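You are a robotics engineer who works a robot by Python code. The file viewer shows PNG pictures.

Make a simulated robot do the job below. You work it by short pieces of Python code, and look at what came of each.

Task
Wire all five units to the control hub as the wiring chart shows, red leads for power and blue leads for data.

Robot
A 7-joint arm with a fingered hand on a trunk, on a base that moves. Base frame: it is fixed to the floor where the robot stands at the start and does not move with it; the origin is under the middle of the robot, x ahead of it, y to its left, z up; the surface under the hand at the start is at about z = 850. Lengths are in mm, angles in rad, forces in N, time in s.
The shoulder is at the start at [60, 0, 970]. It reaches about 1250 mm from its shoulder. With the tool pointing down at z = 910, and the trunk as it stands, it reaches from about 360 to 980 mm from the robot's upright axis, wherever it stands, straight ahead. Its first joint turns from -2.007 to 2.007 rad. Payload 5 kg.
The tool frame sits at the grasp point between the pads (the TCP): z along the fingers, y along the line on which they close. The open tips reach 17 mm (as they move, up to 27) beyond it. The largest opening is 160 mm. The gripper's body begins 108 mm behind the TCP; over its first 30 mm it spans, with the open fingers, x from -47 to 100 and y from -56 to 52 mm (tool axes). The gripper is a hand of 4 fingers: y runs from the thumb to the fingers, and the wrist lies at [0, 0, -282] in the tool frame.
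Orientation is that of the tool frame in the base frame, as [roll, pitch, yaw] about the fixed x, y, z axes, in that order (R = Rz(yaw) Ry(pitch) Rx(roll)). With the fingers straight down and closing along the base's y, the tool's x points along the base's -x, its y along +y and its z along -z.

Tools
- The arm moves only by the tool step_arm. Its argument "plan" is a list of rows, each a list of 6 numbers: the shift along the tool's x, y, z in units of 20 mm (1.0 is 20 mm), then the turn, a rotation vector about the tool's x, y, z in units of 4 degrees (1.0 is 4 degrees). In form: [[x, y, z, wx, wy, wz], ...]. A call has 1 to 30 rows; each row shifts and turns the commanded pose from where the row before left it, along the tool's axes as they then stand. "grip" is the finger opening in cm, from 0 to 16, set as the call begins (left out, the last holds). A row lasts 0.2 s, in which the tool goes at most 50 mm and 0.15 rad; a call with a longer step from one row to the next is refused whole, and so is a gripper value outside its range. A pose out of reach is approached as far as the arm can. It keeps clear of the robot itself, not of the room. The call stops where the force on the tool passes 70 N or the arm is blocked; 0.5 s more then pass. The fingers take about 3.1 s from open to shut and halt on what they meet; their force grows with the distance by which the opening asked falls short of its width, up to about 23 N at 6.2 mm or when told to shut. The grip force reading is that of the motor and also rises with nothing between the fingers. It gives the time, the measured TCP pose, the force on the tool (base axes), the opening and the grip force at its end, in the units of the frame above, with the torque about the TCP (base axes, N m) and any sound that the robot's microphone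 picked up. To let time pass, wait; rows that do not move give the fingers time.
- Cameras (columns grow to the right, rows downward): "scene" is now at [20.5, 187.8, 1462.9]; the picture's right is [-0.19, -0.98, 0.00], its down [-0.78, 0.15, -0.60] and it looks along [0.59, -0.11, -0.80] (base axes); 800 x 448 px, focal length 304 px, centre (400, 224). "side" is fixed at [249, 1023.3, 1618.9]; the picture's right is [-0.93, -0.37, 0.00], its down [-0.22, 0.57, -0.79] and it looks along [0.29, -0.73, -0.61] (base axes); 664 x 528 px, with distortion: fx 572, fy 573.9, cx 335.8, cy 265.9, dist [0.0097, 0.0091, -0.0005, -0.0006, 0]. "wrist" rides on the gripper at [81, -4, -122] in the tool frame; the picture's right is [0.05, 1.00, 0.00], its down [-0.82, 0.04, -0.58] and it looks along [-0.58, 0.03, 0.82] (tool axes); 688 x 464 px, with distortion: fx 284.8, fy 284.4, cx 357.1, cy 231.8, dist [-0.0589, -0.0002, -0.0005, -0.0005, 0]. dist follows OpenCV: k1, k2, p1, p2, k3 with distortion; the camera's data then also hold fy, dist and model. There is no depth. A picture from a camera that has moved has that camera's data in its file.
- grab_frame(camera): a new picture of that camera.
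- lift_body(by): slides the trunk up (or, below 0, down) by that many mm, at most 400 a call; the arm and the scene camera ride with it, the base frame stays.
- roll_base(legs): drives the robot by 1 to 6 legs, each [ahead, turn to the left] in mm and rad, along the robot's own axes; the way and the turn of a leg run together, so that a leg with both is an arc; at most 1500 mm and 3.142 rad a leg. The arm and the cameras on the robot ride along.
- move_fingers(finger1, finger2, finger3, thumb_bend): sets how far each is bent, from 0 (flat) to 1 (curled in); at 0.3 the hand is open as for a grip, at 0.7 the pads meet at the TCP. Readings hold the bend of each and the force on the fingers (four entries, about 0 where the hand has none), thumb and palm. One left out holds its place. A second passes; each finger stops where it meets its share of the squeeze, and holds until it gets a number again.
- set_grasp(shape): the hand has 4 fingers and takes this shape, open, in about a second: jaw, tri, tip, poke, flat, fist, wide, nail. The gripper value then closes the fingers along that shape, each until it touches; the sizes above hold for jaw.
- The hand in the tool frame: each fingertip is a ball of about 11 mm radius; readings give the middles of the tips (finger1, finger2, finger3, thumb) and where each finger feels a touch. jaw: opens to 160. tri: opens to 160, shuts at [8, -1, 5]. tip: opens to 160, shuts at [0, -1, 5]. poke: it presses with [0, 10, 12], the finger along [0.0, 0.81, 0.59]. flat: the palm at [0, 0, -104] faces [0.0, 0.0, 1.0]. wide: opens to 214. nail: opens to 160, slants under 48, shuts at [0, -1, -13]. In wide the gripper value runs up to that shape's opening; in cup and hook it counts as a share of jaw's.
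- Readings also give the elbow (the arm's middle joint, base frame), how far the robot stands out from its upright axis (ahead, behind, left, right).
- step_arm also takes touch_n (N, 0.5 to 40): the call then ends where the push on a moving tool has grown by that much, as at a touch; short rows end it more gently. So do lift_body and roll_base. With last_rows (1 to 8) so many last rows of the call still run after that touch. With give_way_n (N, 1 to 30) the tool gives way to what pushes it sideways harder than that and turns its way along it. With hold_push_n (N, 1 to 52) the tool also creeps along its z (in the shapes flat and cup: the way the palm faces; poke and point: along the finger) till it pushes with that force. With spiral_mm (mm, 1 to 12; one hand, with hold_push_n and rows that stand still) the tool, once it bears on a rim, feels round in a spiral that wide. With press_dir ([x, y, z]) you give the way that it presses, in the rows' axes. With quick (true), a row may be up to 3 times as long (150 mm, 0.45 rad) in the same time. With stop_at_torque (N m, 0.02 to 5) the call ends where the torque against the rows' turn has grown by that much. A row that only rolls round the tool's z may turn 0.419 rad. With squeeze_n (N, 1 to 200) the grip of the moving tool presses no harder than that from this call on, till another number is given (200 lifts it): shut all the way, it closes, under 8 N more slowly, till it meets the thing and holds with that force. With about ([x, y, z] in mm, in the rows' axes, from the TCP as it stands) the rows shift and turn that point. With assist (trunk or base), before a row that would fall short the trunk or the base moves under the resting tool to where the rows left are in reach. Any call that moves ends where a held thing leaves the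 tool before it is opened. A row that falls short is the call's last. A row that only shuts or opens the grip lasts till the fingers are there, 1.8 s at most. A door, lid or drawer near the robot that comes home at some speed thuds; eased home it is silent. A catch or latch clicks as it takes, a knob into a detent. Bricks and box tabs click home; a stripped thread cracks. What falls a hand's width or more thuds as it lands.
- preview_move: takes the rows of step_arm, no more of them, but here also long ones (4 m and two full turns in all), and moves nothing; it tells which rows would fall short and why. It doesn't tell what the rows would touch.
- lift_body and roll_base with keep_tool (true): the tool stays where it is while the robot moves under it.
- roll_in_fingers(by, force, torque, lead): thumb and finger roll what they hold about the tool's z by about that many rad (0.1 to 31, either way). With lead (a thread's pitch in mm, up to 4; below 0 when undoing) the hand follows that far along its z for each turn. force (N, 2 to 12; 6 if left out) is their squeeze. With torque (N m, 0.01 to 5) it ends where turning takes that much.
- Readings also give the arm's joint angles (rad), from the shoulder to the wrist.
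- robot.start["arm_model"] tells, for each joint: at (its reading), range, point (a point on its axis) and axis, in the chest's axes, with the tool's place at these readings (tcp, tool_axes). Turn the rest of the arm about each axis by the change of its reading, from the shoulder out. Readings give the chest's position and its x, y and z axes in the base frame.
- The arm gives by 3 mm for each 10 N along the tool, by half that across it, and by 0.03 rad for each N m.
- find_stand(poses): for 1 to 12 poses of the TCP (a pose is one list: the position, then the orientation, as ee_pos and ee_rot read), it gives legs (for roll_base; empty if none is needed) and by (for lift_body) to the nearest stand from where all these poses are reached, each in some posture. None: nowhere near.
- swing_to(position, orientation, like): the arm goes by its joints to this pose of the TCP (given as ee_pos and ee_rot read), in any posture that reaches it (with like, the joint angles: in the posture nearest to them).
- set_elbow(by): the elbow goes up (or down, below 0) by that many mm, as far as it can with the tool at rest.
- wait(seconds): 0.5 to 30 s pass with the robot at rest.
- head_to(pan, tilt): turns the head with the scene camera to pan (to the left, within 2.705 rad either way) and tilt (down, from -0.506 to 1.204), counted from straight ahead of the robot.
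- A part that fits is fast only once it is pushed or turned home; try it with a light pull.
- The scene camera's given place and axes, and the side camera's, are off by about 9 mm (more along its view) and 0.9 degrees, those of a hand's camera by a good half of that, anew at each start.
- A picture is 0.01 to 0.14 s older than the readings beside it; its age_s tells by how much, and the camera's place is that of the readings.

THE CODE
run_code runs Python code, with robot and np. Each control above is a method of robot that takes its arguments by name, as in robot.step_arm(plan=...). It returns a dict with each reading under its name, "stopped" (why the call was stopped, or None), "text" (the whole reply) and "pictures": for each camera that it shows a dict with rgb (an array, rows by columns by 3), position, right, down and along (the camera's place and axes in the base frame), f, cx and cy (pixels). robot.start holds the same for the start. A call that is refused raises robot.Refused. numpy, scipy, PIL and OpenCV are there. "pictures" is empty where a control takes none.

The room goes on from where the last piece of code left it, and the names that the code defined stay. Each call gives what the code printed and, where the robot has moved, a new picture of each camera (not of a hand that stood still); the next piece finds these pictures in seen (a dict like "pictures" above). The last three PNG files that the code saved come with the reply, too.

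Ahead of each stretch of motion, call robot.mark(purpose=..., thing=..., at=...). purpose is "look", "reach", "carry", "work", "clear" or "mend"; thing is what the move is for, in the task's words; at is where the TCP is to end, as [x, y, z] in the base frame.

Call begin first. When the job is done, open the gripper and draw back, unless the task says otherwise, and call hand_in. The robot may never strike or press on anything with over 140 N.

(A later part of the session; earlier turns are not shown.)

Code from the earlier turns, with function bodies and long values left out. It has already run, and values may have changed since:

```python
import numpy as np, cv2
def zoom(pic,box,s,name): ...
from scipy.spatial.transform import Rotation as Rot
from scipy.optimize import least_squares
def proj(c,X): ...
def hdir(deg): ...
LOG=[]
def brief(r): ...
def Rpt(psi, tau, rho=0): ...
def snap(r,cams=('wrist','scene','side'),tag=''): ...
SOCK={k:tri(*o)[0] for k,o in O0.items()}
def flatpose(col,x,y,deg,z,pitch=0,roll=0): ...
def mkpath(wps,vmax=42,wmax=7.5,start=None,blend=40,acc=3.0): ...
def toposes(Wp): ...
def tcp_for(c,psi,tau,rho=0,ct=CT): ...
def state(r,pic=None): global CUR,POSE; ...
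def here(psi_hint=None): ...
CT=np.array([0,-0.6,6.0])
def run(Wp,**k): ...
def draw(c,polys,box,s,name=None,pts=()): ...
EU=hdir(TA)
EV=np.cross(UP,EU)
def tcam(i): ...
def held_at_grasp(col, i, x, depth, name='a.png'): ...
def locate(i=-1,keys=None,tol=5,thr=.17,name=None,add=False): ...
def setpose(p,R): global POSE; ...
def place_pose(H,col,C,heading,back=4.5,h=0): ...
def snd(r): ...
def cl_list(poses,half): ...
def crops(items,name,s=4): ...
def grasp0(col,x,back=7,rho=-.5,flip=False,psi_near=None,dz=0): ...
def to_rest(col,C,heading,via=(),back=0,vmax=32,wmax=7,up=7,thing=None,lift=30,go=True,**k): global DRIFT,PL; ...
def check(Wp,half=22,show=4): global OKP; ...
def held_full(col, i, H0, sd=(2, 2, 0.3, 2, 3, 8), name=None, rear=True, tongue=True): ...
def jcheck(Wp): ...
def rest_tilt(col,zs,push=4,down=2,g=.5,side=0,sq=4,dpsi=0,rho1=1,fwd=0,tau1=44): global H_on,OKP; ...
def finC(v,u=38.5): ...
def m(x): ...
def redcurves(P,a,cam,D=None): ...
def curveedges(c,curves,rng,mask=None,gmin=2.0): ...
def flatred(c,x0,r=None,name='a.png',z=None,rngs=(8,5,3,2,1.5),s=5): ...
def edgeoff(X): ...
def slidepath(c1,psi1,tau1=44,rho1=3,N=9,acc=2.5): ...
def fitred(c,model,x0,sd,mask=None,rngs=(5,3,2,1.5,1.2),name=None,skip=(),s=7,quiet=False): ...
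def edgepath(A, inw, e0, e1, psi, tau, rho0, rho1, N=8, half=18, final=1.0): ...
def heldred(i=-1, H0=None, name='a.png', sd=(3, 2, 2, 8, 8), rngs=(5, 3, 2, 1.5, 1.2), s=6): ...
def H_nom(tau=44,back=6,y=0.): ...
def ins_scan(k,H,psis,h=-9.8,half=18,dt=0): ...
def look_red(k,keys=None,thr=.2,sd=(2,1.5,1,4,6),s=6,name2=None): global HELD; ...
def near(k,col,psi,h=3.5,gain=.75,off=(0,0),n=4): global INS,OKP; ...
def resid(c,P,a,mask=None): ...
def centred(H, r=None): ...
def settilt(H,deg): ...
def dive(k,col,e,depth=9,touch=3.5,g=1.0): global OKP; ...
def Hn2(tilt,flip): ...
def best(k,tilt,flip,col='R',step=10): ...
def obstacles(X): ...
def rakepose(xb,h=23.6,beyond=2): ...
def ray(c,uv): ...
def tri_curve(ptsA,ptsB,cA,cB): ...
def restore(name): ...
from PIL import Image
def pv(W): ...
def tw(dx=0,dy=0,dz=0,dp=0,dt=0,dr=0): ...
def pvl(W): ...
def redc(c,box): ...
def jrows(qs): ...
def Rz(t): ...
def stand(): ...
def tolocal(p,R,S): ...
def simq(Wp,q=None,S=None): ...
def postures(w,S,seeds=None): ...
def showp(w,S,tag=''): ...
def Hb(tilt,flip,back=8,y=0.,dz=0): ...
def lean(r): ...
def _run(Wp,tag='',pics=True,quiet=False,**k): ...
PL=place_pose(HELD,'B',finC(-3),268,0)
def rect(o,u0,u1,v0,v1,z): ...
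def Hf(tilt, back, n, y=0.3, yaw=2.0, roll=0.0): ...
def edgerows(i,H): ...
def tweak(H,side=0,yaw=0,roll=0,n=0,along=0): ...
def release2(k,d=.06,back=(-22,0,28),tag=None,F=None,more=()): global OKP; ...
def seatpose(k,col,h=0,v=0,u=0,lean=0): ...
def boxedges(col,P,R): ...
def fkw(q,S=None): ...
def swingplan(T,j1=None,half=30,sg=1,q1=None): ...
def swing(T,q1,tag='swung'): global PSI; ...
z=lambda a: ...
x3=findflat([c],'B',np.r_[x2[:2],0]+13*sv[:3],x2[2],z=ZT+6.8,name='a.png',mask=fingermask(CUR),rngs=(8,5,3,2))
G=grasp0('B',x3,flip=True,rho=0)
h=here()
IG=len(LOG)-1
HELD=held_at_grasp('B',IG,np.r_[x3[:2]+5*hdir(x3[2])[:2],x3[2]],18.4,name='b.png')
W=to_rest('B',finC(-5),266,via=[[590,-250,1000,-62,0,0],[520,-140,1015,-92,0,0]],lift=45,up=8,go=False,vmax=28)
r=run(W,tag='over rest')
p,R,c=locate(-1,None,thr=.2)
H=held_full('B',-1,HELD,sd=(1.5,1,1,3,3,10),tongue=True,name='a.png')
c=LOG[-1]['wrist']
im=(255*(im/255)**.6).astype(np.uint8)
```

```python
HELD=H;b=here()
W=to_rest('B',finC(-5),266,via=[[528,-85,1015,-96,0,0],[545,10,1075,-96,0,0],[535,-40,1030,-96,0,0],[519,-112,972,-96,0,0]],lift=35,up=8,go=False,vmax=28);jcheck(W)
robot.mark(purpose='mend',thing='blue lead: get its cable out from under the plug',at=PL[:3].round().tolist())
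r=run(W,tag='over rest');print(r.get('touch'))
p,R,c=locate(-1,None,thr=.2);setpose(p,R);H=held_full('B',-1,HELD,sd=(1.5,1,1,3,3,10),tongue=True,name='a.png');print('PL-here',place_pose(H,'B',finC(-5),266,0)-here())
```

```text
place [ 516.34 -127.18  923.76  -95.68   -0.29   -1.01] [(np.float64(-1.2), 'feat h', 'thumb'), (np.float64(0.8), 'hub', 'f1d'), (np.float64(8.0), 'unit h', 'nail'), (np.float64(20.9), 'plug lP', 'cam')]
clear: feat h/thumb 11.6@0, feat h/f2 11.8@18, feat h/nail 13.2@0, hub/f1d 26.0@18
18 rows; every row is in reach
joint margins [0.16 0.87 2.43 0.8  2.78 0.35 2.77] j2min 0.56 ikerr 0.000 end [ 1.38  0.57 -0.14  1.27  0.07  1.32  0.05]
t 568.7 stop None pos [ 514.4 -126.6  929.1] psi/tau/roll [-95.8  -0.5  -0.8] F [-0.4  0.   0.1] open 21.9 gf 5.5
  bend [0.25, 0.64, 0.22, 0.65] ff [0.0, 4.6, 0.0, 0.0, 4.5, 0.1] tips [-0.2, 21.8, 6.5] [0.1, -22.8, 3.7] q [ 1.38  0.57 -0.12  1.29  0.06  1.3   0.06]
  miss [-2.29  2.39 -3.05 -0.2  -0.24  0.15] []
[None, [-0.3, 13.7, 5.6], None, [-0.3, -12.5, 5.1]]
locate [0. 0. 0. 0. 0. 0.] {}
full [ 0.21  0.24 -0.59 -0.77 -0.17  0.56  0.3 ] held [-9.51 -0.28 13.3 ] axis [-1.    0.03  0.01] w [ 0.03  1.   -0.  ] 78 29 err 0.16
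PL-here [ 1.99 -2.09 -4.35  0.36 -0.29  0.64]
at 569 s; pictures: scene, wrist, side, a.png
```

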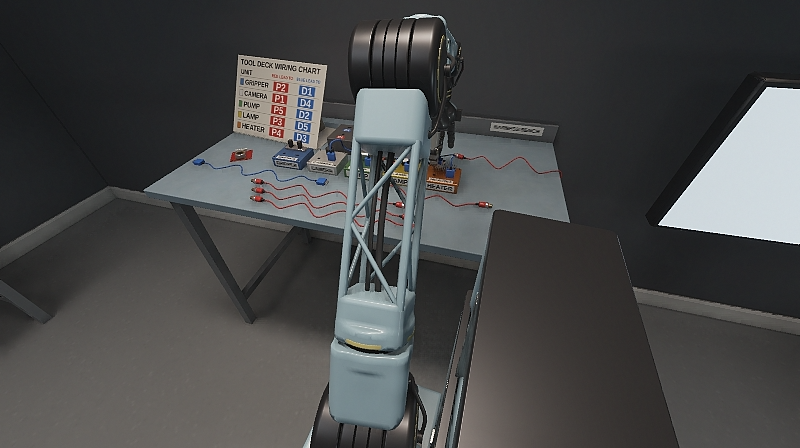

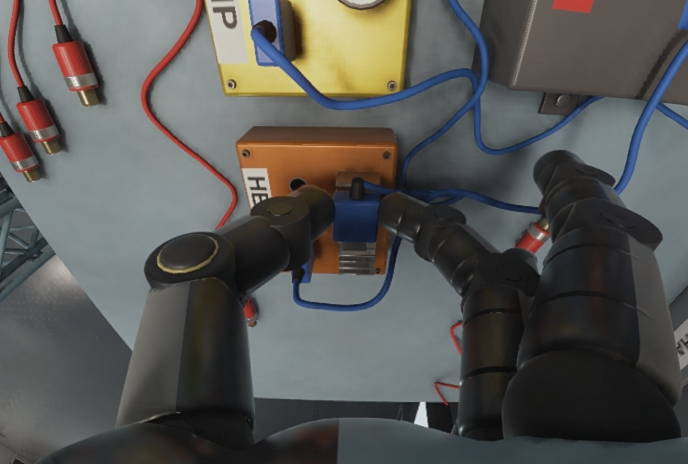

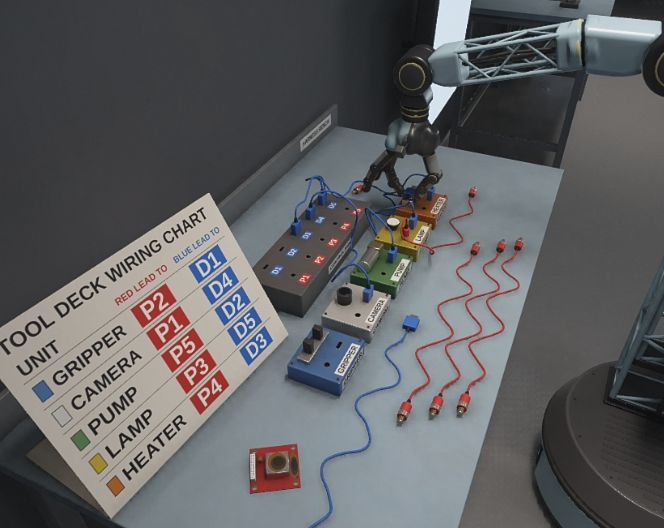

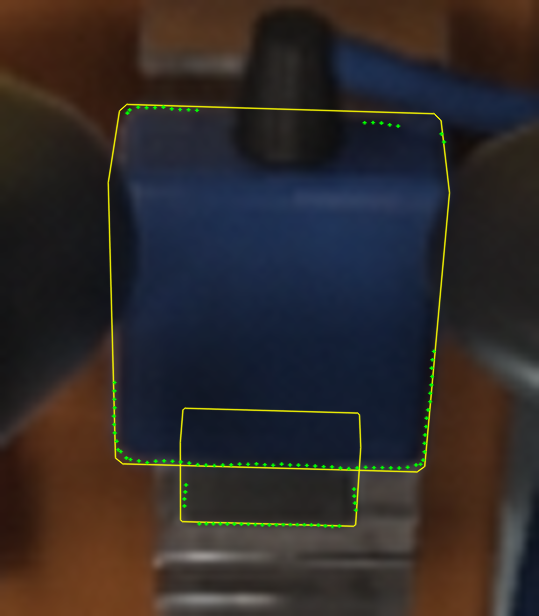

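```python
HELD=H;PL=place_pose(HELD,'B',finC(-5),266,0);PL[:3]+=-.6*EU
hp=rest_tilt('B',904.9,push=2.5,down=3.8,g=.8,dpsi=-5,rho1=.8,fwd=1.5,tau1=47)
def rows3(i=-1,x0=340):
    im=LOG[i]['wrist']['rgb'].astype(int);print([(y,int(im[y,x0:x0+5,2].mean()-im[y,x0:x0+5,0].mean())) for y in range(192,243,1)])
rows3();zoom(LOG[-1]['wrist'],(315,180,400,250),8,'b.png')
```

```text
contact True dz -2.8 dxy [0.54 0.32]
t 574.1 stop None pos [ 517.6 -122.9  915.6] psi/tau/roll [-101.1  -46.6    1. ] F [1.5 1.  7.4] open 19.7 gf 4.2
  bend [0.19, 0.65, 0.18, 0.66] ff [0.0, 5.1, 0.1, 0.0, 3.4, 0.0] tips [-0.8, 20.0, 6.7] [0.1, -21.8, 5.0] q [ 1.08  0.76 -0.23  1.19 -0.59  1.54  0.5 ]
  miss [-0.41  0.87  3.26 -0.29  0.42  0.23] []
[None, [-0.4, 15.2, 4.9], None, [-0.3, -10.7, 5.5]]
locate [ 2.06  1.    0.51 -0.99  1.45  0.06] {'hP': (np.float64(0.05), [0.0, 0.0])}
full [ 0.    0.65  0.49 -3.68  2.7  -0.16  0.  ] held [-5.78  0.37 13.77] axis [-0.69  0.05  0.73] w [0.09 1.   0.02] 16 0 err 0.25
pinch height 7.9 plug ypr [-98.35  -0.07  -3.69] tips [array([-7.6, 19.8,  2.9]), array([-11.4, -21.7,  -0. ])] lowest -0.3
[(192, 1), (193, -7), (194, -7), (195, -3), (196, 2), (197, 5), (198, 6), (199, 6), (200, 7), (201, 7), (202, 7), (203, 8), (204, 9), (205, 9), (206, 9), (207, 10), (208, 10), (209, 10), (210, 11), (211, 13), (212, 17), (213, 29), (214, 47), (215, 64), (216, 77), (217, 91), (218, 104), (219, 112), (220, 115), (221, 116), (222, 116), (223, 116), (224, 116), (225, 116), (226, 116), (227, 116), (228, 116), (229, 117), (230, 116), (231, 112), (232, 95), (233, 63), (234, 28), (235, 7), (236, 1), (237, 1), (238, 2), (239, 2), (240, 3), (241, 3), (242, 4)]
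at 574 s; pictures: scene, wrist, side, a.png, b.png
```

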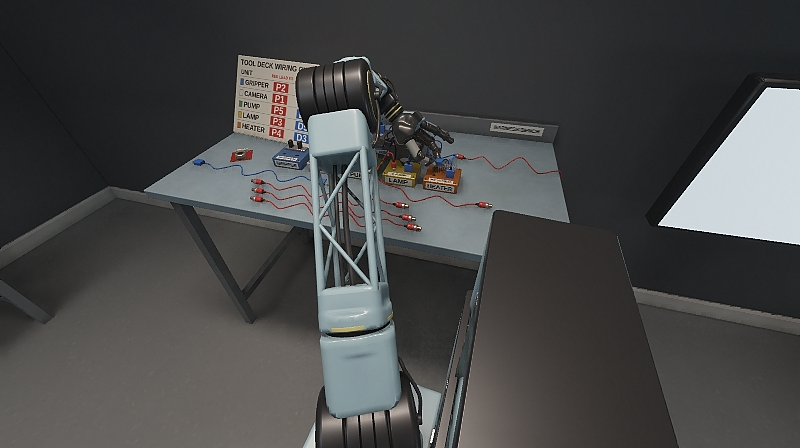

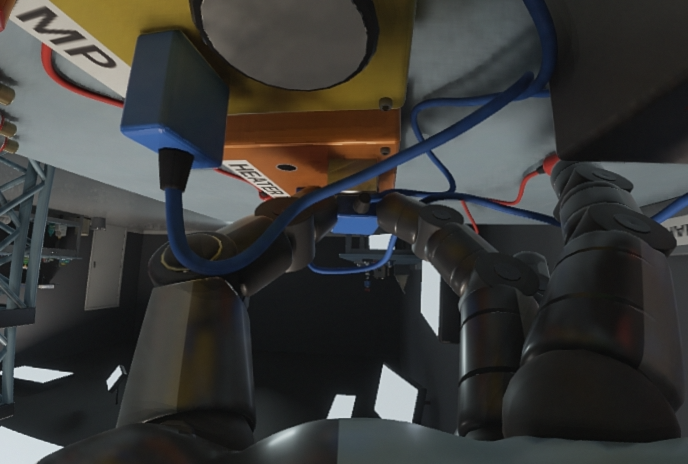

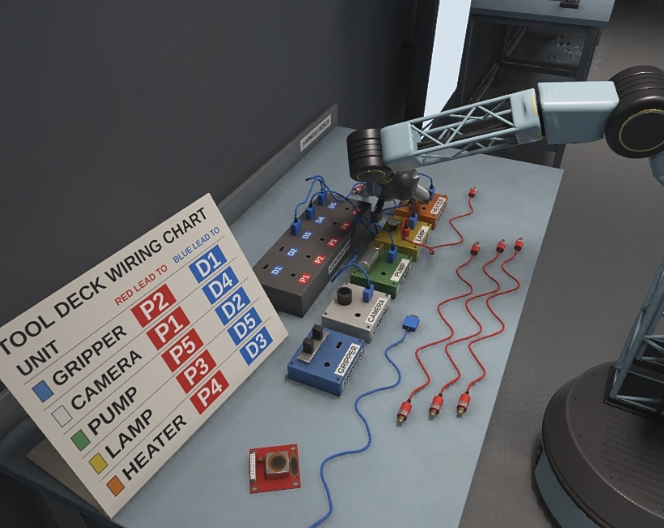

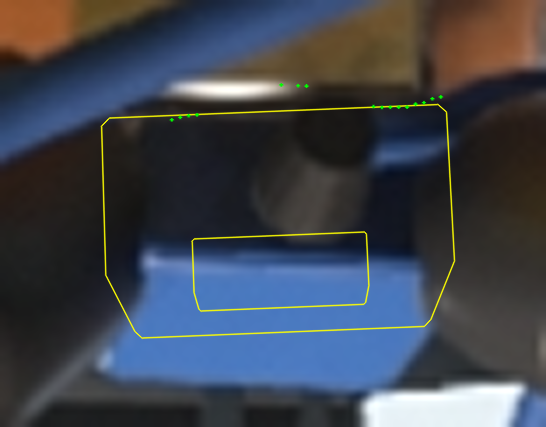

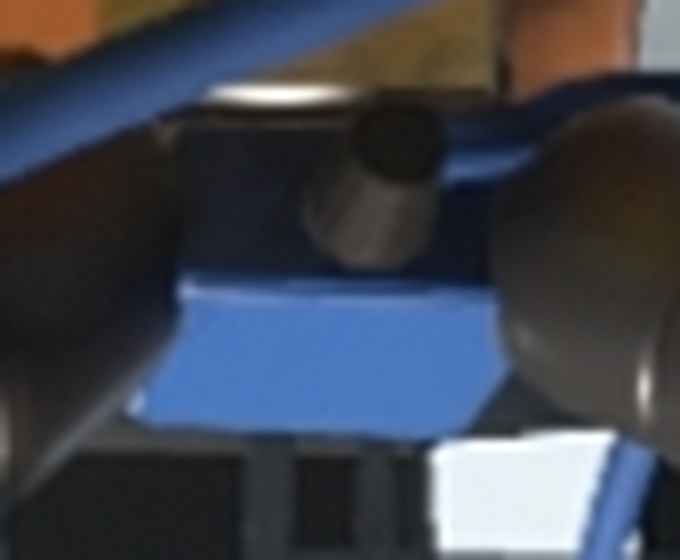

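```python
def manfit(i,H0,pts,lines,org,s,sd=(3,2,3,10,10,15)):
    # pts: (local xyz, zoomed px); lines: (local a, local b, zoomed px)
    c=tcam(i);f=lambda u:(np.array(u,float)+.5)/s-.5+org
    def m(v): return H0[0]+H0[1]@v[:3],H0[1]@Rot.from_rotvec(np.radians(v[3:])).as_matrix()
    def res(v):
        P,R=m(v);o=[proj(c,P+R@np.array(X,float))-f(u) for X,u in pts]
        for a,b,u in lines:
            A,B=proj(c,P+R@np.array(a,float)),proj(c,P+R@np.array(b,float));d=(B-A)/np.linalg.norm(B-A);e=f(u)-A;o.append([d[0]*e[1]-d[1]*e[0]])
        return np.r_[np.concatenate(o)/.5,v/np.array(sd)]
    x=least_squares(res,np.zeros(6)).x;H=m(x);a=H[1][:,0]
    print('res',np.round(res(x)[:-6]*.5,1),'held',H[0],'axis',a,'w',H[1][:,1],'tilt %.1f'%np.degrees(np.arctan2(a[2],abs(a[0]))));return H
Lh,Wh,Th=13.5,12.5,5.95
pts=[((Lh,-Wh,Th),(130,418)),((Lh,Wh,Th),(462,440)),((-13.9,0,0),(372,207)),((-25.5,0,0),(398,140))]
lines=[((-Lh,-Wh,Th),(-Lh,Wh,Th),(190,290)),((-Lh,-Wh,Th),(-Lh,Wh,Th),(490,297)),((-13.6,-Wh,-6.1),(-13.6,Wh,-6.1),(200,124)),((-Lh,Wh,Th),(Lh,Wh,Th),(500,375))]
H=manfit(-1,Hf(36,10,0),pts,lines,(315,180),8)
print([np.round(H[1].T@(np.array(CUR['fingertips'][k])-H[0]),1) for k in(1,3)],[np.round(H[1].T@(np.array(CUR['touch'][k])-H[0]),1) for k in(1,3)])
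# same features in the picture of the previous plug, as a check
i=[j for j,L in enumerate(LOG) if L['tag']=='rolled'][-1]
pts0=[((Lh,-Wh,Th),(148,445)),((Lh,Wh,Th),(485,452)),((-13.9,0,0),(347,255))]
lines0=[((-Lh,-Wh,Th),(-Lh,Wh,Th),(170,340)),((-Lh,-Wh,Th),(-Lh,Wh,Th),(520,345)),((-13.6,-Wh,-6.1),(-13.6,Wh,-6.1),(200,170)),((-Lh,Wh,Th),(Lh,Wh,Th),(540,355))]
H0_=manfit(i,Hf(41,7,2),pts0,lines0,(315,180),8);print(np.round(H0_[1].T@(np.array([0,0,4.5])-H0_[0]),1))
draw(tcam(-1),[(proj(tcam(-1),np.array(e)),(255,255,0)) for e in boxedges('B',*H)],(315,180,400,250),8,'a.png');0
```

```text
res [ 0.5  0.5 -0.3 -0.7 -0.8  0.5  0.4 -0.6  0.1 -0.9  0.6  0.3] held [-7.99  0.09 12.56] axis [-0.81 -0.13  0.57] w [-0.08  0.99  0.12] tilt 35.3
[array([-11.8,  18.4,   1.6]), array([ -8. , -23.2,   0.2])] [array([-12.5,  13.4,   2.6]), array([ -8.8, -12.1,   0.7])]
res [ 0.3  0.3 -0.2 -0.2  0.1 -0.1 -0.4 -0.3  0.7 -0.1] held [-8.01  0.27  8.72] axis [-0.77 -0.04  0.63] w [0.   1.   0.06] tilt 39.3
[-8.9 -0.5 -1.8]
at 574 s; pictures: a.png
```

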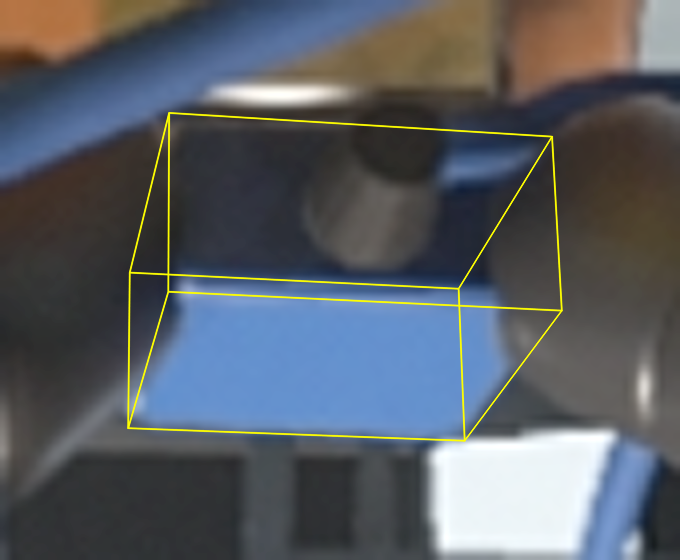

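```python
b=here();OKP=True;fw=np.r_[hdir(-100),0,0,0]
robot.mark(purpose='work',thing='blue lead: move the pinch forward on its plug',at=(b+5*fw)[:3].round().tolist())
r=run(np.array([b,b+z(1.6),b+z(2.6)]),pics=False)
r=state(robot.step_arm(plan=[[0]*6],grip=2.85));print(r['opening'],r['finger forces'],r['force'])
b=here();r=run(np.array([b,b+2*fw+z(-.4),b+4.2*fw+z(-.9),b+5.2*fw+z(-1.1)]),pics=False,quiet=True)
r=state(robot.step_arm(plan=[[0]*6],grip=0,squeeze_n=4));brief(r);print(r.get('touch'))
snap(r,cams=('wrist',),tag='regrip');p,R,c=locate(-1,None,thr=.15);setpose(p,R);print('pinch height',(p+R@CT)[2]-904.9)
zoom(LOG[-1]['wrist'],(315,180,400,250),8,'b.png')
```

```text
t 574.6 stop None pos [ 517.3 -122.9  916.9] psi/tau/roll [-100.8  -46.8    1. ] F [2.2 2.2 2.7] open 19.3 gf 3.8
  bend [0.19, 0.65, 0.18, 0.66] ff [0.1, 4.4, 0.1, 0.1, 2.6, 0.0] tips [-1.2, 21.6, 6.8] [0.1, -21.8, 5.0] q [ 1.08  0.76 -0.23  1.19 -0.6   1.55  0.5 ]
  miss [-2.27  1.27 -2.88 -0.02 -0.04 -0.16] []
29.6 [0.0, 0.0, 0.1, 0.0, 0.1, 0.0] [0.4, -0.4, 0.4]
t 577.7 stop None pos [ 514.8 -128.9  915.4] psi/tau/roll [-100.9  -46.8    0.8] F [1.28 0.51 0.75] open 23.3 gf 4.2
  bend [0.02, 0.63, 0.04, 0.64] ff [0.0, 1.5, 0.0, 0.1, 1.4, 0.0] tips [0.0, 24.9, 7.2] [0.1, -24.8, 3.8] q [ 1.09  0.76 -0.23  1.2  -0.6   1.54  0.5 ]
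[None, [-2.8, 16.1, 10.1], None, [-4.3, -14.4, 7.8]]
locate [ 0.73  0.64  0.3  -0.66  0.73  0.  ] {'hP': (np.float64(0.07), [0.0, 0.0])}
pinch height 7.328521452106315
at 578 s; pictures: scene, wrist, side, b.png
```

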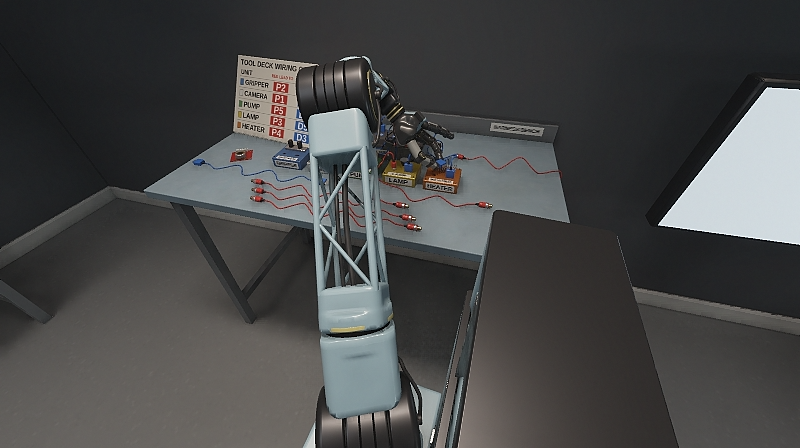

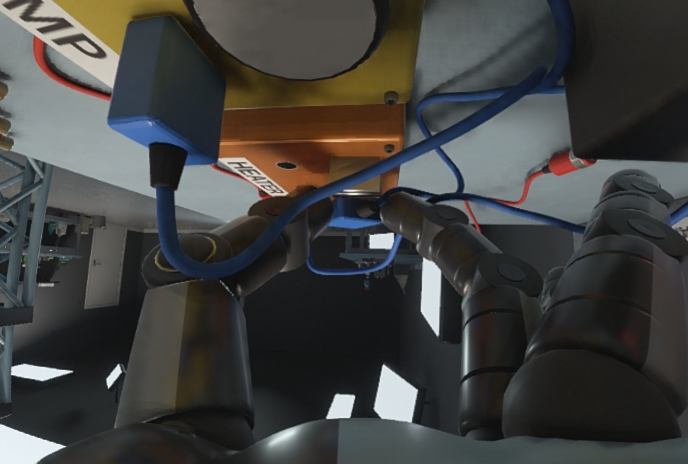

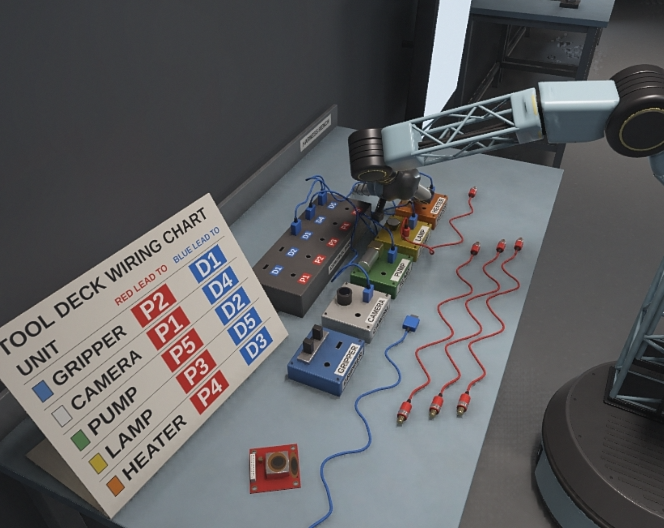

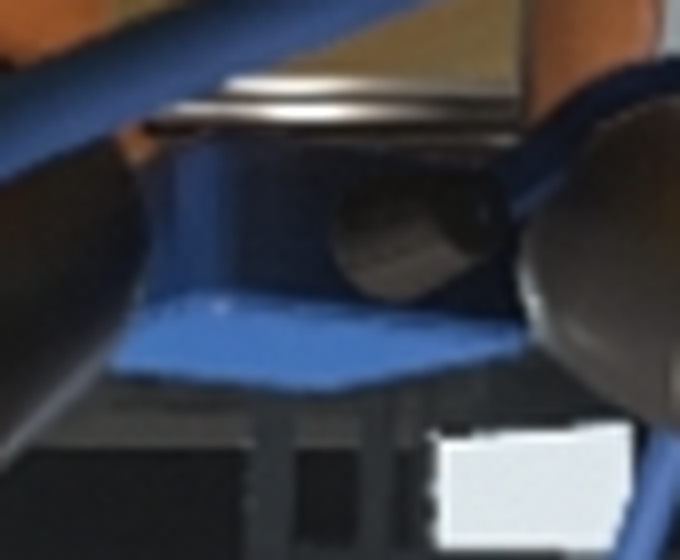

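```python
g=robot.grab_frame(camera='wrist');print({k:g.get(k) for k in('time_s','opening','finger forces','touch','fingertips')})
snap(CUR,tag='look')
c=LOG[-1]['wrist'];im=c['rgb'][175:255,310:410].astype(float);im=(255*(im/255)**.6).astype(np.uint8)
Image.fromarray(cv2.resize(im,None,fx=10,fy=10,interpolation=cv2.INTER_CUBIC)).save('a.png')
crops([(LOG[-1]['scene'],(415,140,475,195))],'b.png',12)
```

```text
{'time_s': None, 'opening': None, 'finger forces': None, 'touch': None, 'fingertips': None}
at 578 s; pictures: a.png, b.png
```

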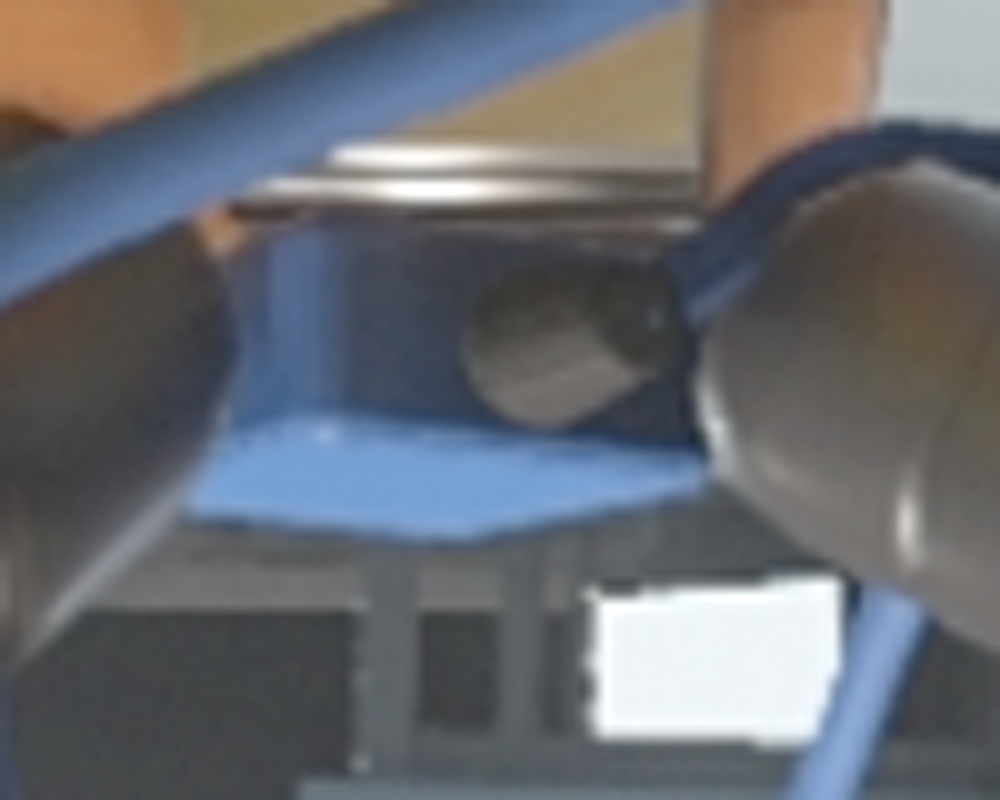

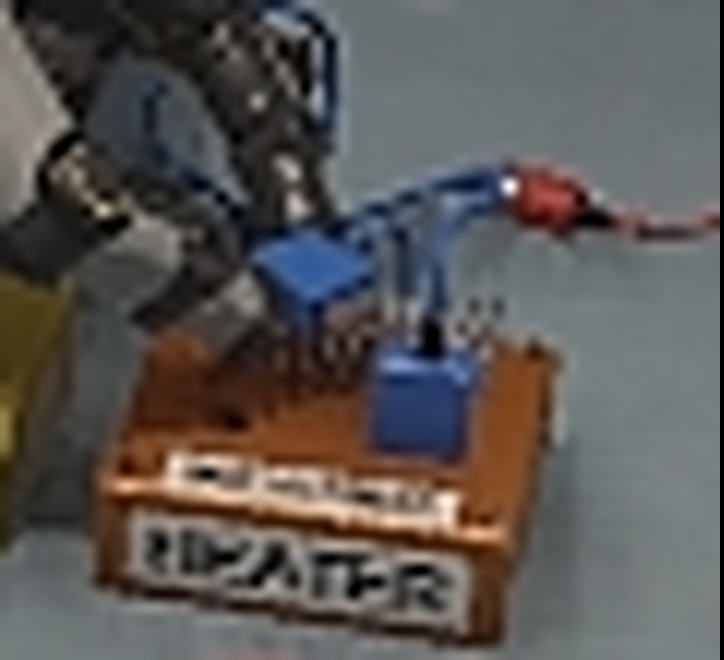

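```python
p,R,c=locate(-1,None,thr=.15)
f=lambda u:(np.array(u,float)+.5)/10-.5+(310,175)
def m(v): return flatpose('B',v[0],v[1],v[2],904.9+6.3+v[3])
pts=[((-13.2,0,0),(535,345)),((-25.3,0,0),(635,315))]
P0,R0_=m([515,-140,-129,0]);print(R0_)
Lh,Wh=13.2,12.3
pts+=[((-Lh,-Wh,6.2),(305,420)),((Lh,Wh,6.2),(450,542)),((-Lh,-Wh,-6.0),(305,220))]
lines=[((-Lh,-Wh,6.2),(-Lh,Wh,6.2),(690,457)),((Lh,-Wh,6.2),(Lh,Wh,6.2),(200,517)),((-Lh,Wh,6.2),(Lh,Wh,6.2),(690,490))]
def res(v):
    P,Rr=m(v);o=[proj(c,P+Rr@np.array(X,float))-f(u) for X,u in pts]
    for a,b,u in lines:
        A,B=proj(c,P+Rr@np.array(a,float)),proj(c,P+Rr@np.array(b,float));d=(B-A)/np.linalg.norm(B-A);e=f(u)-A;o.append([d[0]*e[1]-d[1]*e[0]])
    return np.r_[np.concatenate(o)/.5,v[3]/1.]
x=least_squares(res,[515,-140,-129,0]).x;print(x,np.round(res(x)*.5,1));P,Rr=m(x);xF=x
print('centre rel. hP (u,v)',(P-SOCK['hP'])@EU,(P-SOCK['hP'])@EV,' fins u 26.5..50.5')
for k in(1,3):
    X=p+R@np.array(CUR['fingertips'][k]);T=p+R@np.array(CUR['touch'][k]);print(k,'ball',np.round(Rr.T@(X-P),1),'touch',np.round(Rr.T@(T-P),1),'ball u,v',np.round([(X-SOCK['hP'])@EU,(X-SOCK['hP'])@EV],1))
draw(c,[(proj(c,np.array(e)),(255,255,0)) for e in boxedges('B',P,Rr)]+[(proj(c,rect(SOCK['hP'],26.5,50.5,-62.5,10.5,904.9)),(0,255,0))],(310,175,410,255),10,'a.png');0
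```

```text
locate [ 0.72  0.64  0.3  -0.66  0.72  0.  ] {'hP': (np.float64(0.07), [0.0, 0.0])}
[[-0.63  0.78  0.  ]
 [-0.78 -0.63 -0.  ]
 [-0.    0.    1.  ]]
[ 509.78 -146.28 -129.46    0.15] [-2.2  0.3  0.3 -0.7  0.3  1.3  0.8 -0.6  1.2 -1.5 -2.6  1.1 -0.4  0.1]
centre rel. hP (u,v) 34.080734645199136 -15.04767140436291  fins u 26.5..50.5
1 ball [-25.4  18.7   0.4] touch [-17.7  12.9   0.3] ball u,v [64.2 -5.5]
3 ball [ -3.9 -26.1   2. ] touch [ -3.6 -14.2   2.6] ball u,v [15.3  3.5]
at 578 s; pictures: a.png
```

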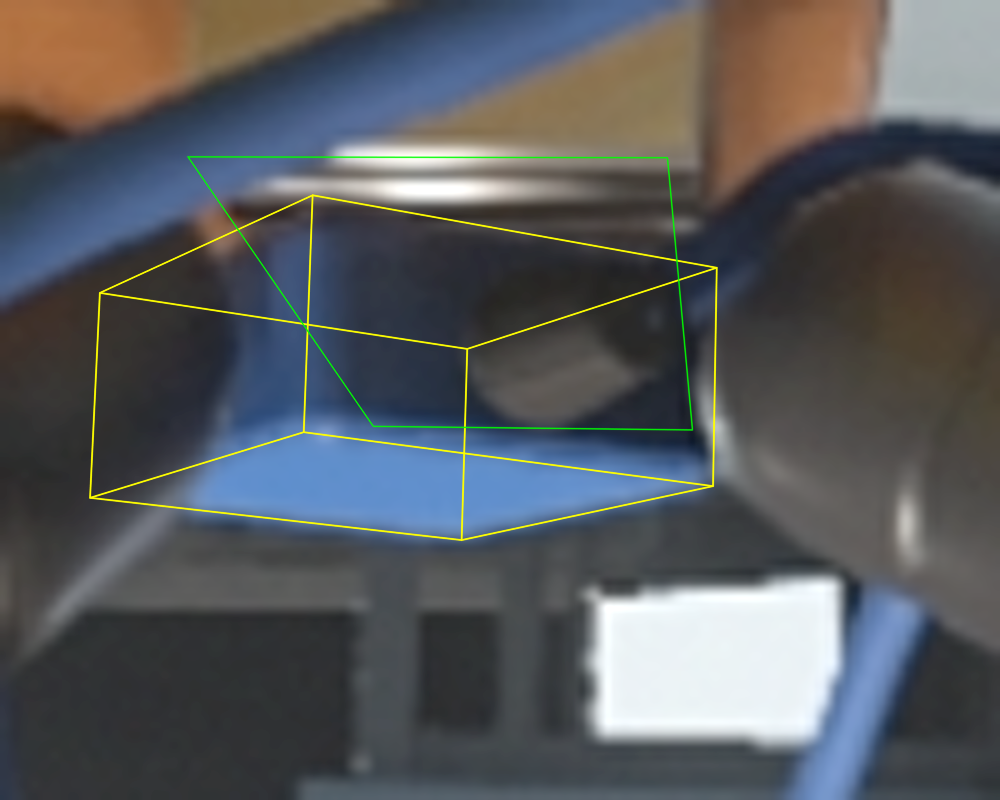

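```python
setpose(p,R);P1=np.r_[xF[:2],0]-3.3*hdir(xF[2]);Cc=P1-4.5*hdir(xF[2])-1.0*EU;Cc[2]=904.9+9.0
T=tcp_for(Cc,-126,-45,.5);b=here();W=np.array([b+(T-b)*f for f in(0,.1,.28,.5,.72,.9,1,1)]);check(W,30,6);jcheck(W)
robot.mark(purpose='mend',thing='blue lead: regrip its plug squarely on the fins',at=T[:3].round().tolist())
if OKP:
    r=state(robot.step_arm(plan=[[0]*6],grip=4.0));print(r['opening'],r['finger forces'])
    r=run(W,tag='square');print(r.get('touch'))
    c=LOG[-1]['wrist'];im=c['rgb'][175:255,310:410].astype(float);im=(255*(im/255)**.6).astype(np.uint8)
    Image.fromarray(cv2.resize(im,None,fx=10,fy=10,interpolation=cv2.INTER_CUBIC)).save('a.png')
```

```text
[(np.float64(3.8), 'feat h', 'f2'), (np.float64(10.4), 'unit h', 'nail'), (np.float64(12.5), 'hub', 'f1'), (np.float64(22.8), 'plug lD', 'thumb'), (np.float64(25.6), 'plug hD', 'nail'), (np.float64(28.5), 'plug lP', 'cam')]
every row is in reach
joint margins [0.   1.07 2.31 0.81 2.26 0.12 2.33] j2min 0.76 ikerr 0.000 end [ 1.19  0.94 -0.26  0.85 -0.4   1.89  0.67]
41.6 [0.0, 0.0, 0.0, 0.0, 0.0, 0.1]
t 580.7 stop None pos [ 514.2 -137.7  917.4] psi/tau/roll [-126.3  -45.3    0.5] F [-0.8 -0.6  0.3] open 40.2 gf 0.0
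  bend [0.03, 0.6, 0.02, 0.6] ff [0.0, 0.0, 0.0, 0.0, 0.1, 0.0] tips [0.2, 31.0, 6.9] [-0.3, -33.4, 4.7] q [ 1.18  0.93 -0.28  0.86 -0.39  1.88  0.67]
  miss [-0.95  1.19 -1.34 -0.14 -0.35 -0.06] []
None
at 581 s; pictures: scene, wrist, side, a.png
```

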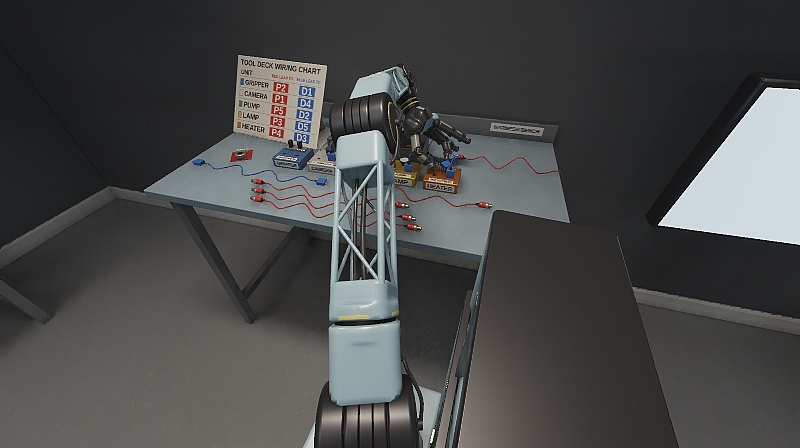

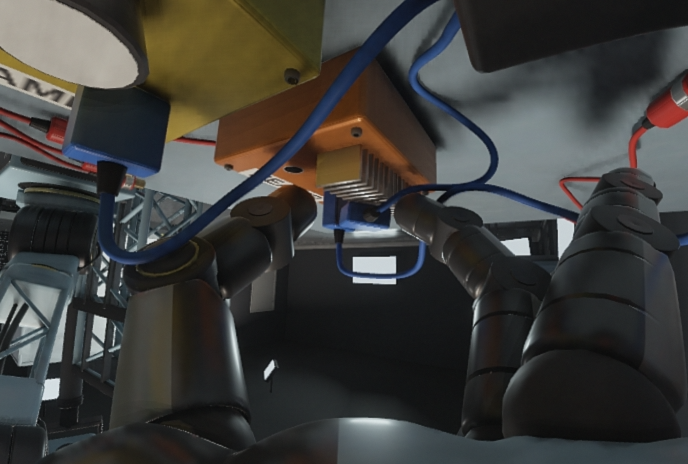

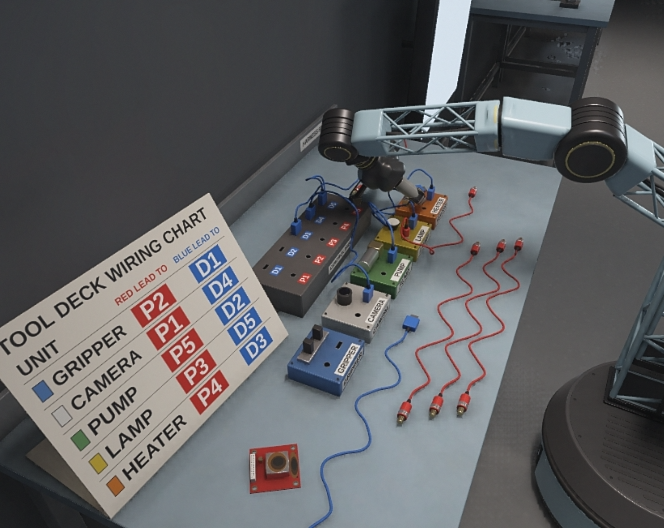

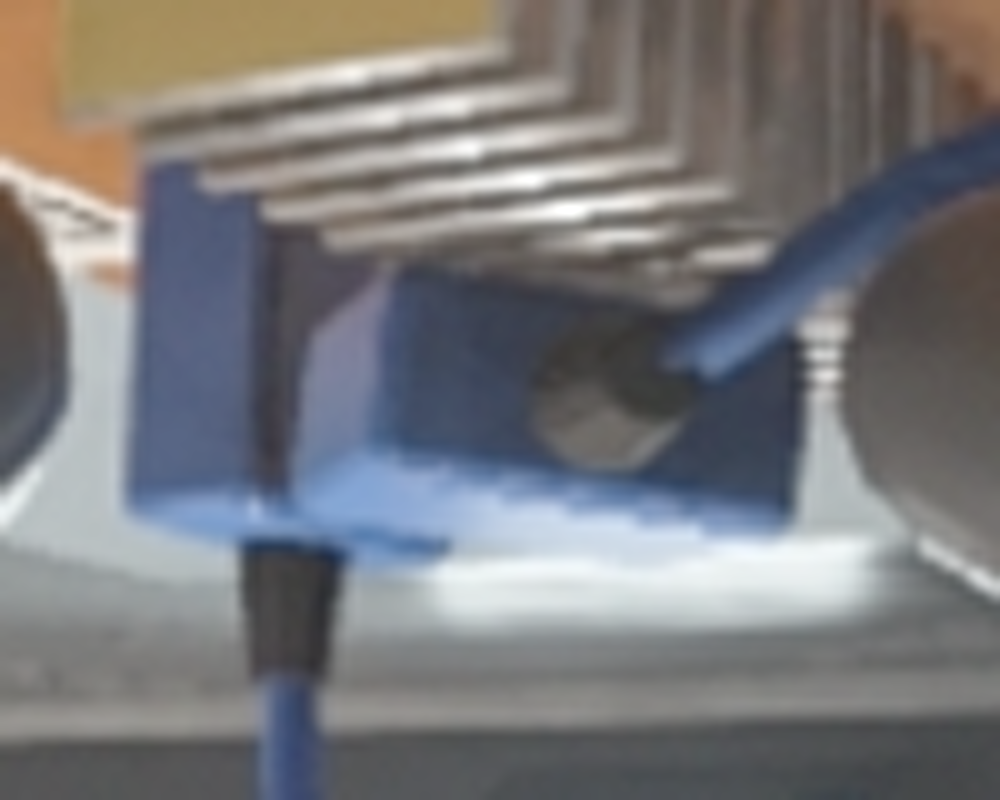

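```python
snap(CUR,tag='look');p,R,c=locate(-1,None,thr=.15)
crops([(LOG[-1]['scene'],(415,140,475,195)),(LOG[-1]['side'],(385,165,450,225))],'b.png',12)
def m(v): return flatpose('B',v[0],v[1],v[2],904.9+6.3+v[3])
pts=[((-13.9,0,0),(605,395)),((-25.5,0,0),(655,362)),((-Lh,-Wh,6.),(385,455)),((-Lh,-Wh,-6.),(395,265)),((-Lh,Wh,6.),(790,522)),((Lh,-Wh,6.),(295,490))];lines=[]
def m(v): 
    P,Rr=flatpose('B',v[0],v[1],v[2],904.9+6.3+v[3]);return P,Rr@Rot.from_euler('xy',v[4:6],degrees=True).as_matrix()
def res(v):
    P,Rr=m(v);return np.r_[np.concatenate([proj(c,P+Rr@np.array(X,float))-f(u) for X,u in pts])/.5,v[3]/1.,v[4:6]/6]
x=least_squares(res,[510,-160,-135,0,0,0]).x;print(x,np.round(res(x)*.5,1));P,Rr=m(x);xF=x
print('centre rel. hP (u,v)',(P-SOCK['hP'])@EU,(P-SOCK['hP'])@EV,' fins u 26.5..50.5')
im=LOG[-1]['wrist']
draw(c,[(proj(c,np.array(e)),(255,255,0)) for e in boxedges('B',P,Rr)]+[(proj(c,rect(SOCK['hP'],26.5,50.5,-62.5,10.5,904.9)),(0,255,0))],(310,175,410,255),10,'a.png');0
```

```text
locate [ 1.31  1.22  0.44 -1.13  1.18  0.  ] {'hP': (np.float64(0.12), [0.1, 0.1])}
[ 503.4  -165.36 -137.52   -0.5     3.16    5.99] [-0.5 -0.6  0.5  0.4 -0.7  0.9  0.7 -0.8 -0.4 -0.3  0.3  0.5 -0.3  0.3  0.5]
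centre rel. hP (u,v) 28.817014819281596 -34.46881317788872  fins u 26.5..50.5
at 581 s; pictures: b.png, a.png
```

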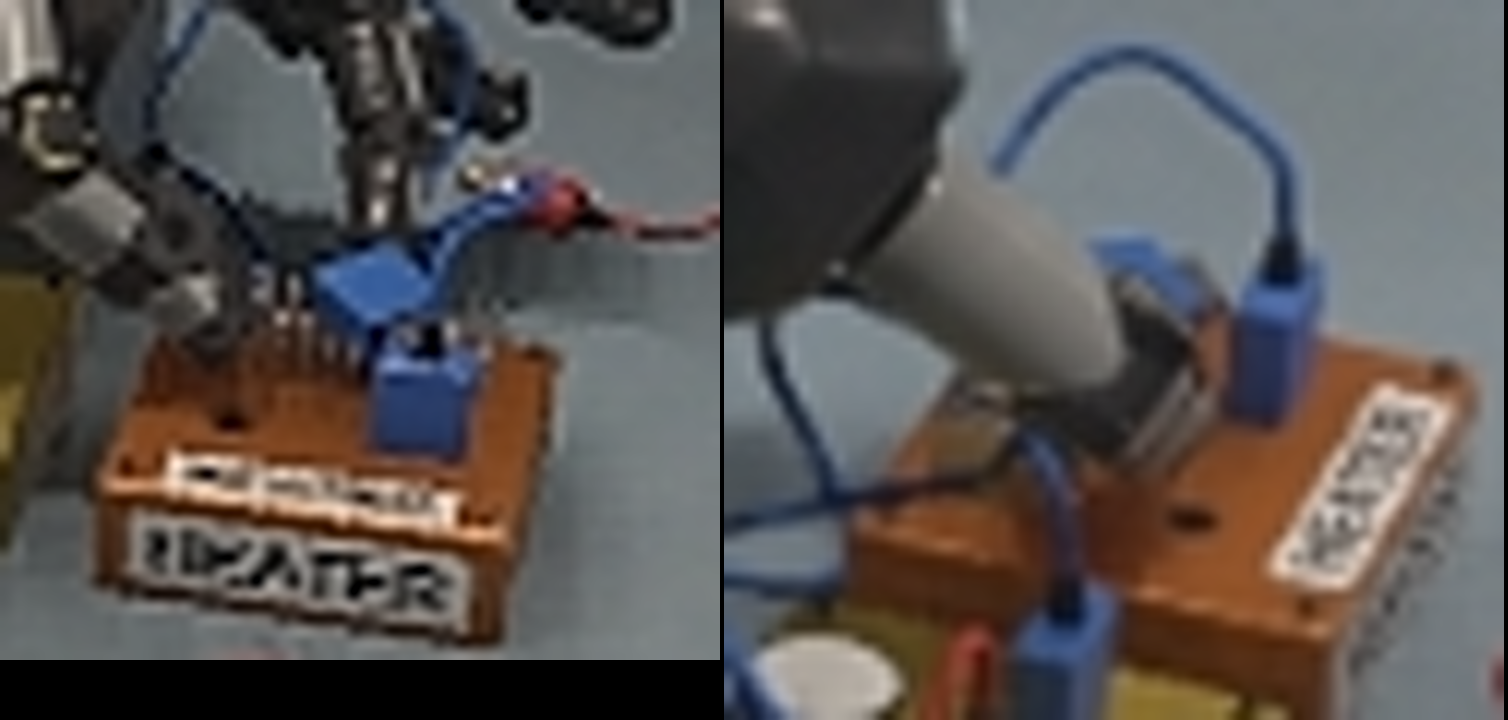

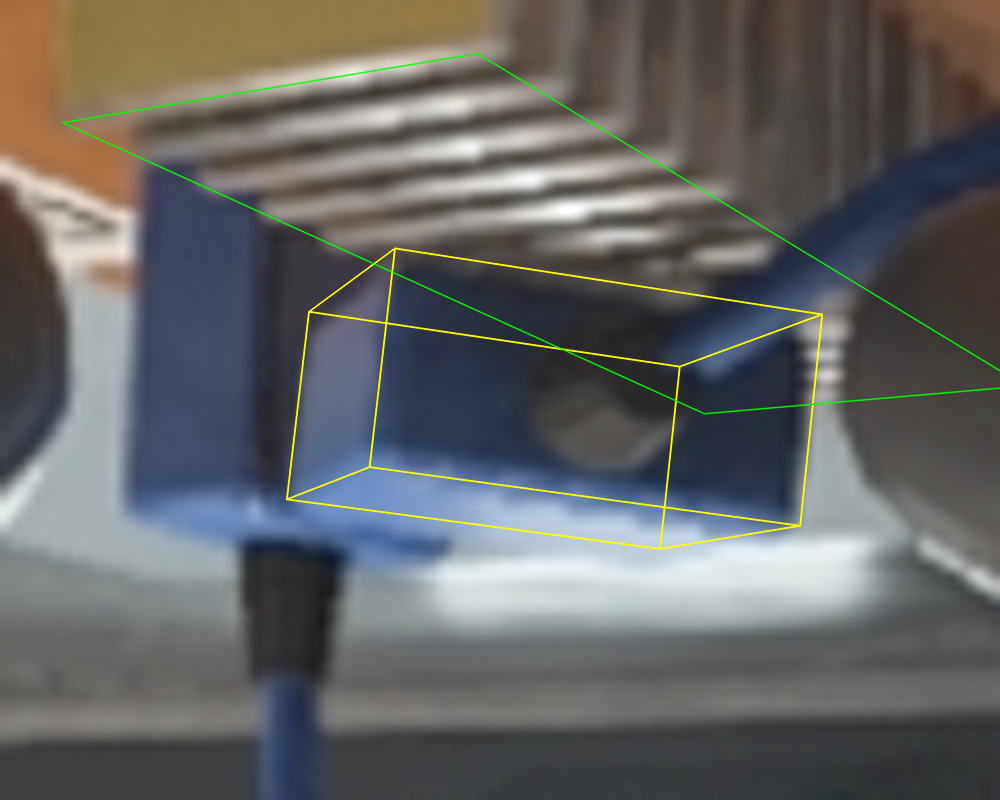

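```python
setpose(p,R);b=here();Cc=np.r_[xF[:2],0]-4.5*hdir(xF[2]);Cc[2]=904.9+27
T=tcp_for(Cc,xF[2]+1,-34,0);c0=b[:3]+Rpt(*b[3:])@CT
W=mkpath([tcp_for(c0+[1,2,19],b[3],-42,.5),T],vmax=9,wmax=3,blend=8,acc=2);check(W,31,6);jcheck(W)
print(cl_list(toposes([T+z(-16)]),31)[:5])
robot.mark(purpose='mend',thing='blue lead: regrip its plug squarely on the fins',at=(T+z(-16))[:3].round().tolist())
r=run(W,tag='above');print(r.get('touch'))
def bright(c,box,s,name,g=.6):
    im=c['rgb'][box[1]:box[3],box[0]:box[2]].astype(float);im=(255*(im/255)**g).astype(np.uint8);Image.fromarray(cv2.resize(im,None,fx=s,fy=s,interpolation=cv2.INTER_CUBIC)).save(name)
bright(LOG[-1]['wrist'],(290,130,430,240),9,'a.png')
```

```text
[(np.float64(4.4), 'feat h', 'f2'), (np.float64(11.5), 'unit h', 'nail'), (np.float64(13.7), 'hub', 'cam'), (np.float64(20.1), 'plug hD', 'thumb'), (np.float64(22.4), 'plug lD', 'thumb'), (np.float64(34.1), 'unit l', 'thumb')]
every row is in reach
joint margins [0.09 1.18 2.29 0.8  2.47 0.12 2.23] j2min 0.86 ikerr 0.000 end [ 1.27  0.86 -0.25  0.87 -0.22  1.86  0.78]
[(np.float64(-0.2), 'feat h', 'f2'), (np.float64(13.3), 'unit h', 'nail'), (np.float64(15.1), 'plug hD', 'thumb'), (np.float64(43.8), 'plug lD', 'thumb'), (np.float64(45.2), 'hub', 'cam')]
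t 582.9 stop None pos [ 507.9 -160.9  934.1] psi/tau/roll [-136.3  -33.7   -0.2] F [-0.1  1.8 -0.6] open 40.2 gf 0.0
  bend [0.0, 0.6, 0.02, 0.6] ff [0.0, 0.0, 0.0, 0.0, 0.0, 0.0] tips [0.2, 31.0, 6.9] [-0.3, -33.4, 4.7] q [ 1.27  0.86 -0.26  0.88 -0.22  1.85  0.77]
  miss [-1.18 -0.29 -0.39  0.09  0.37 -0.2 ] []
None
at 583 s; pictures: scene, wrist, side, a.png
```

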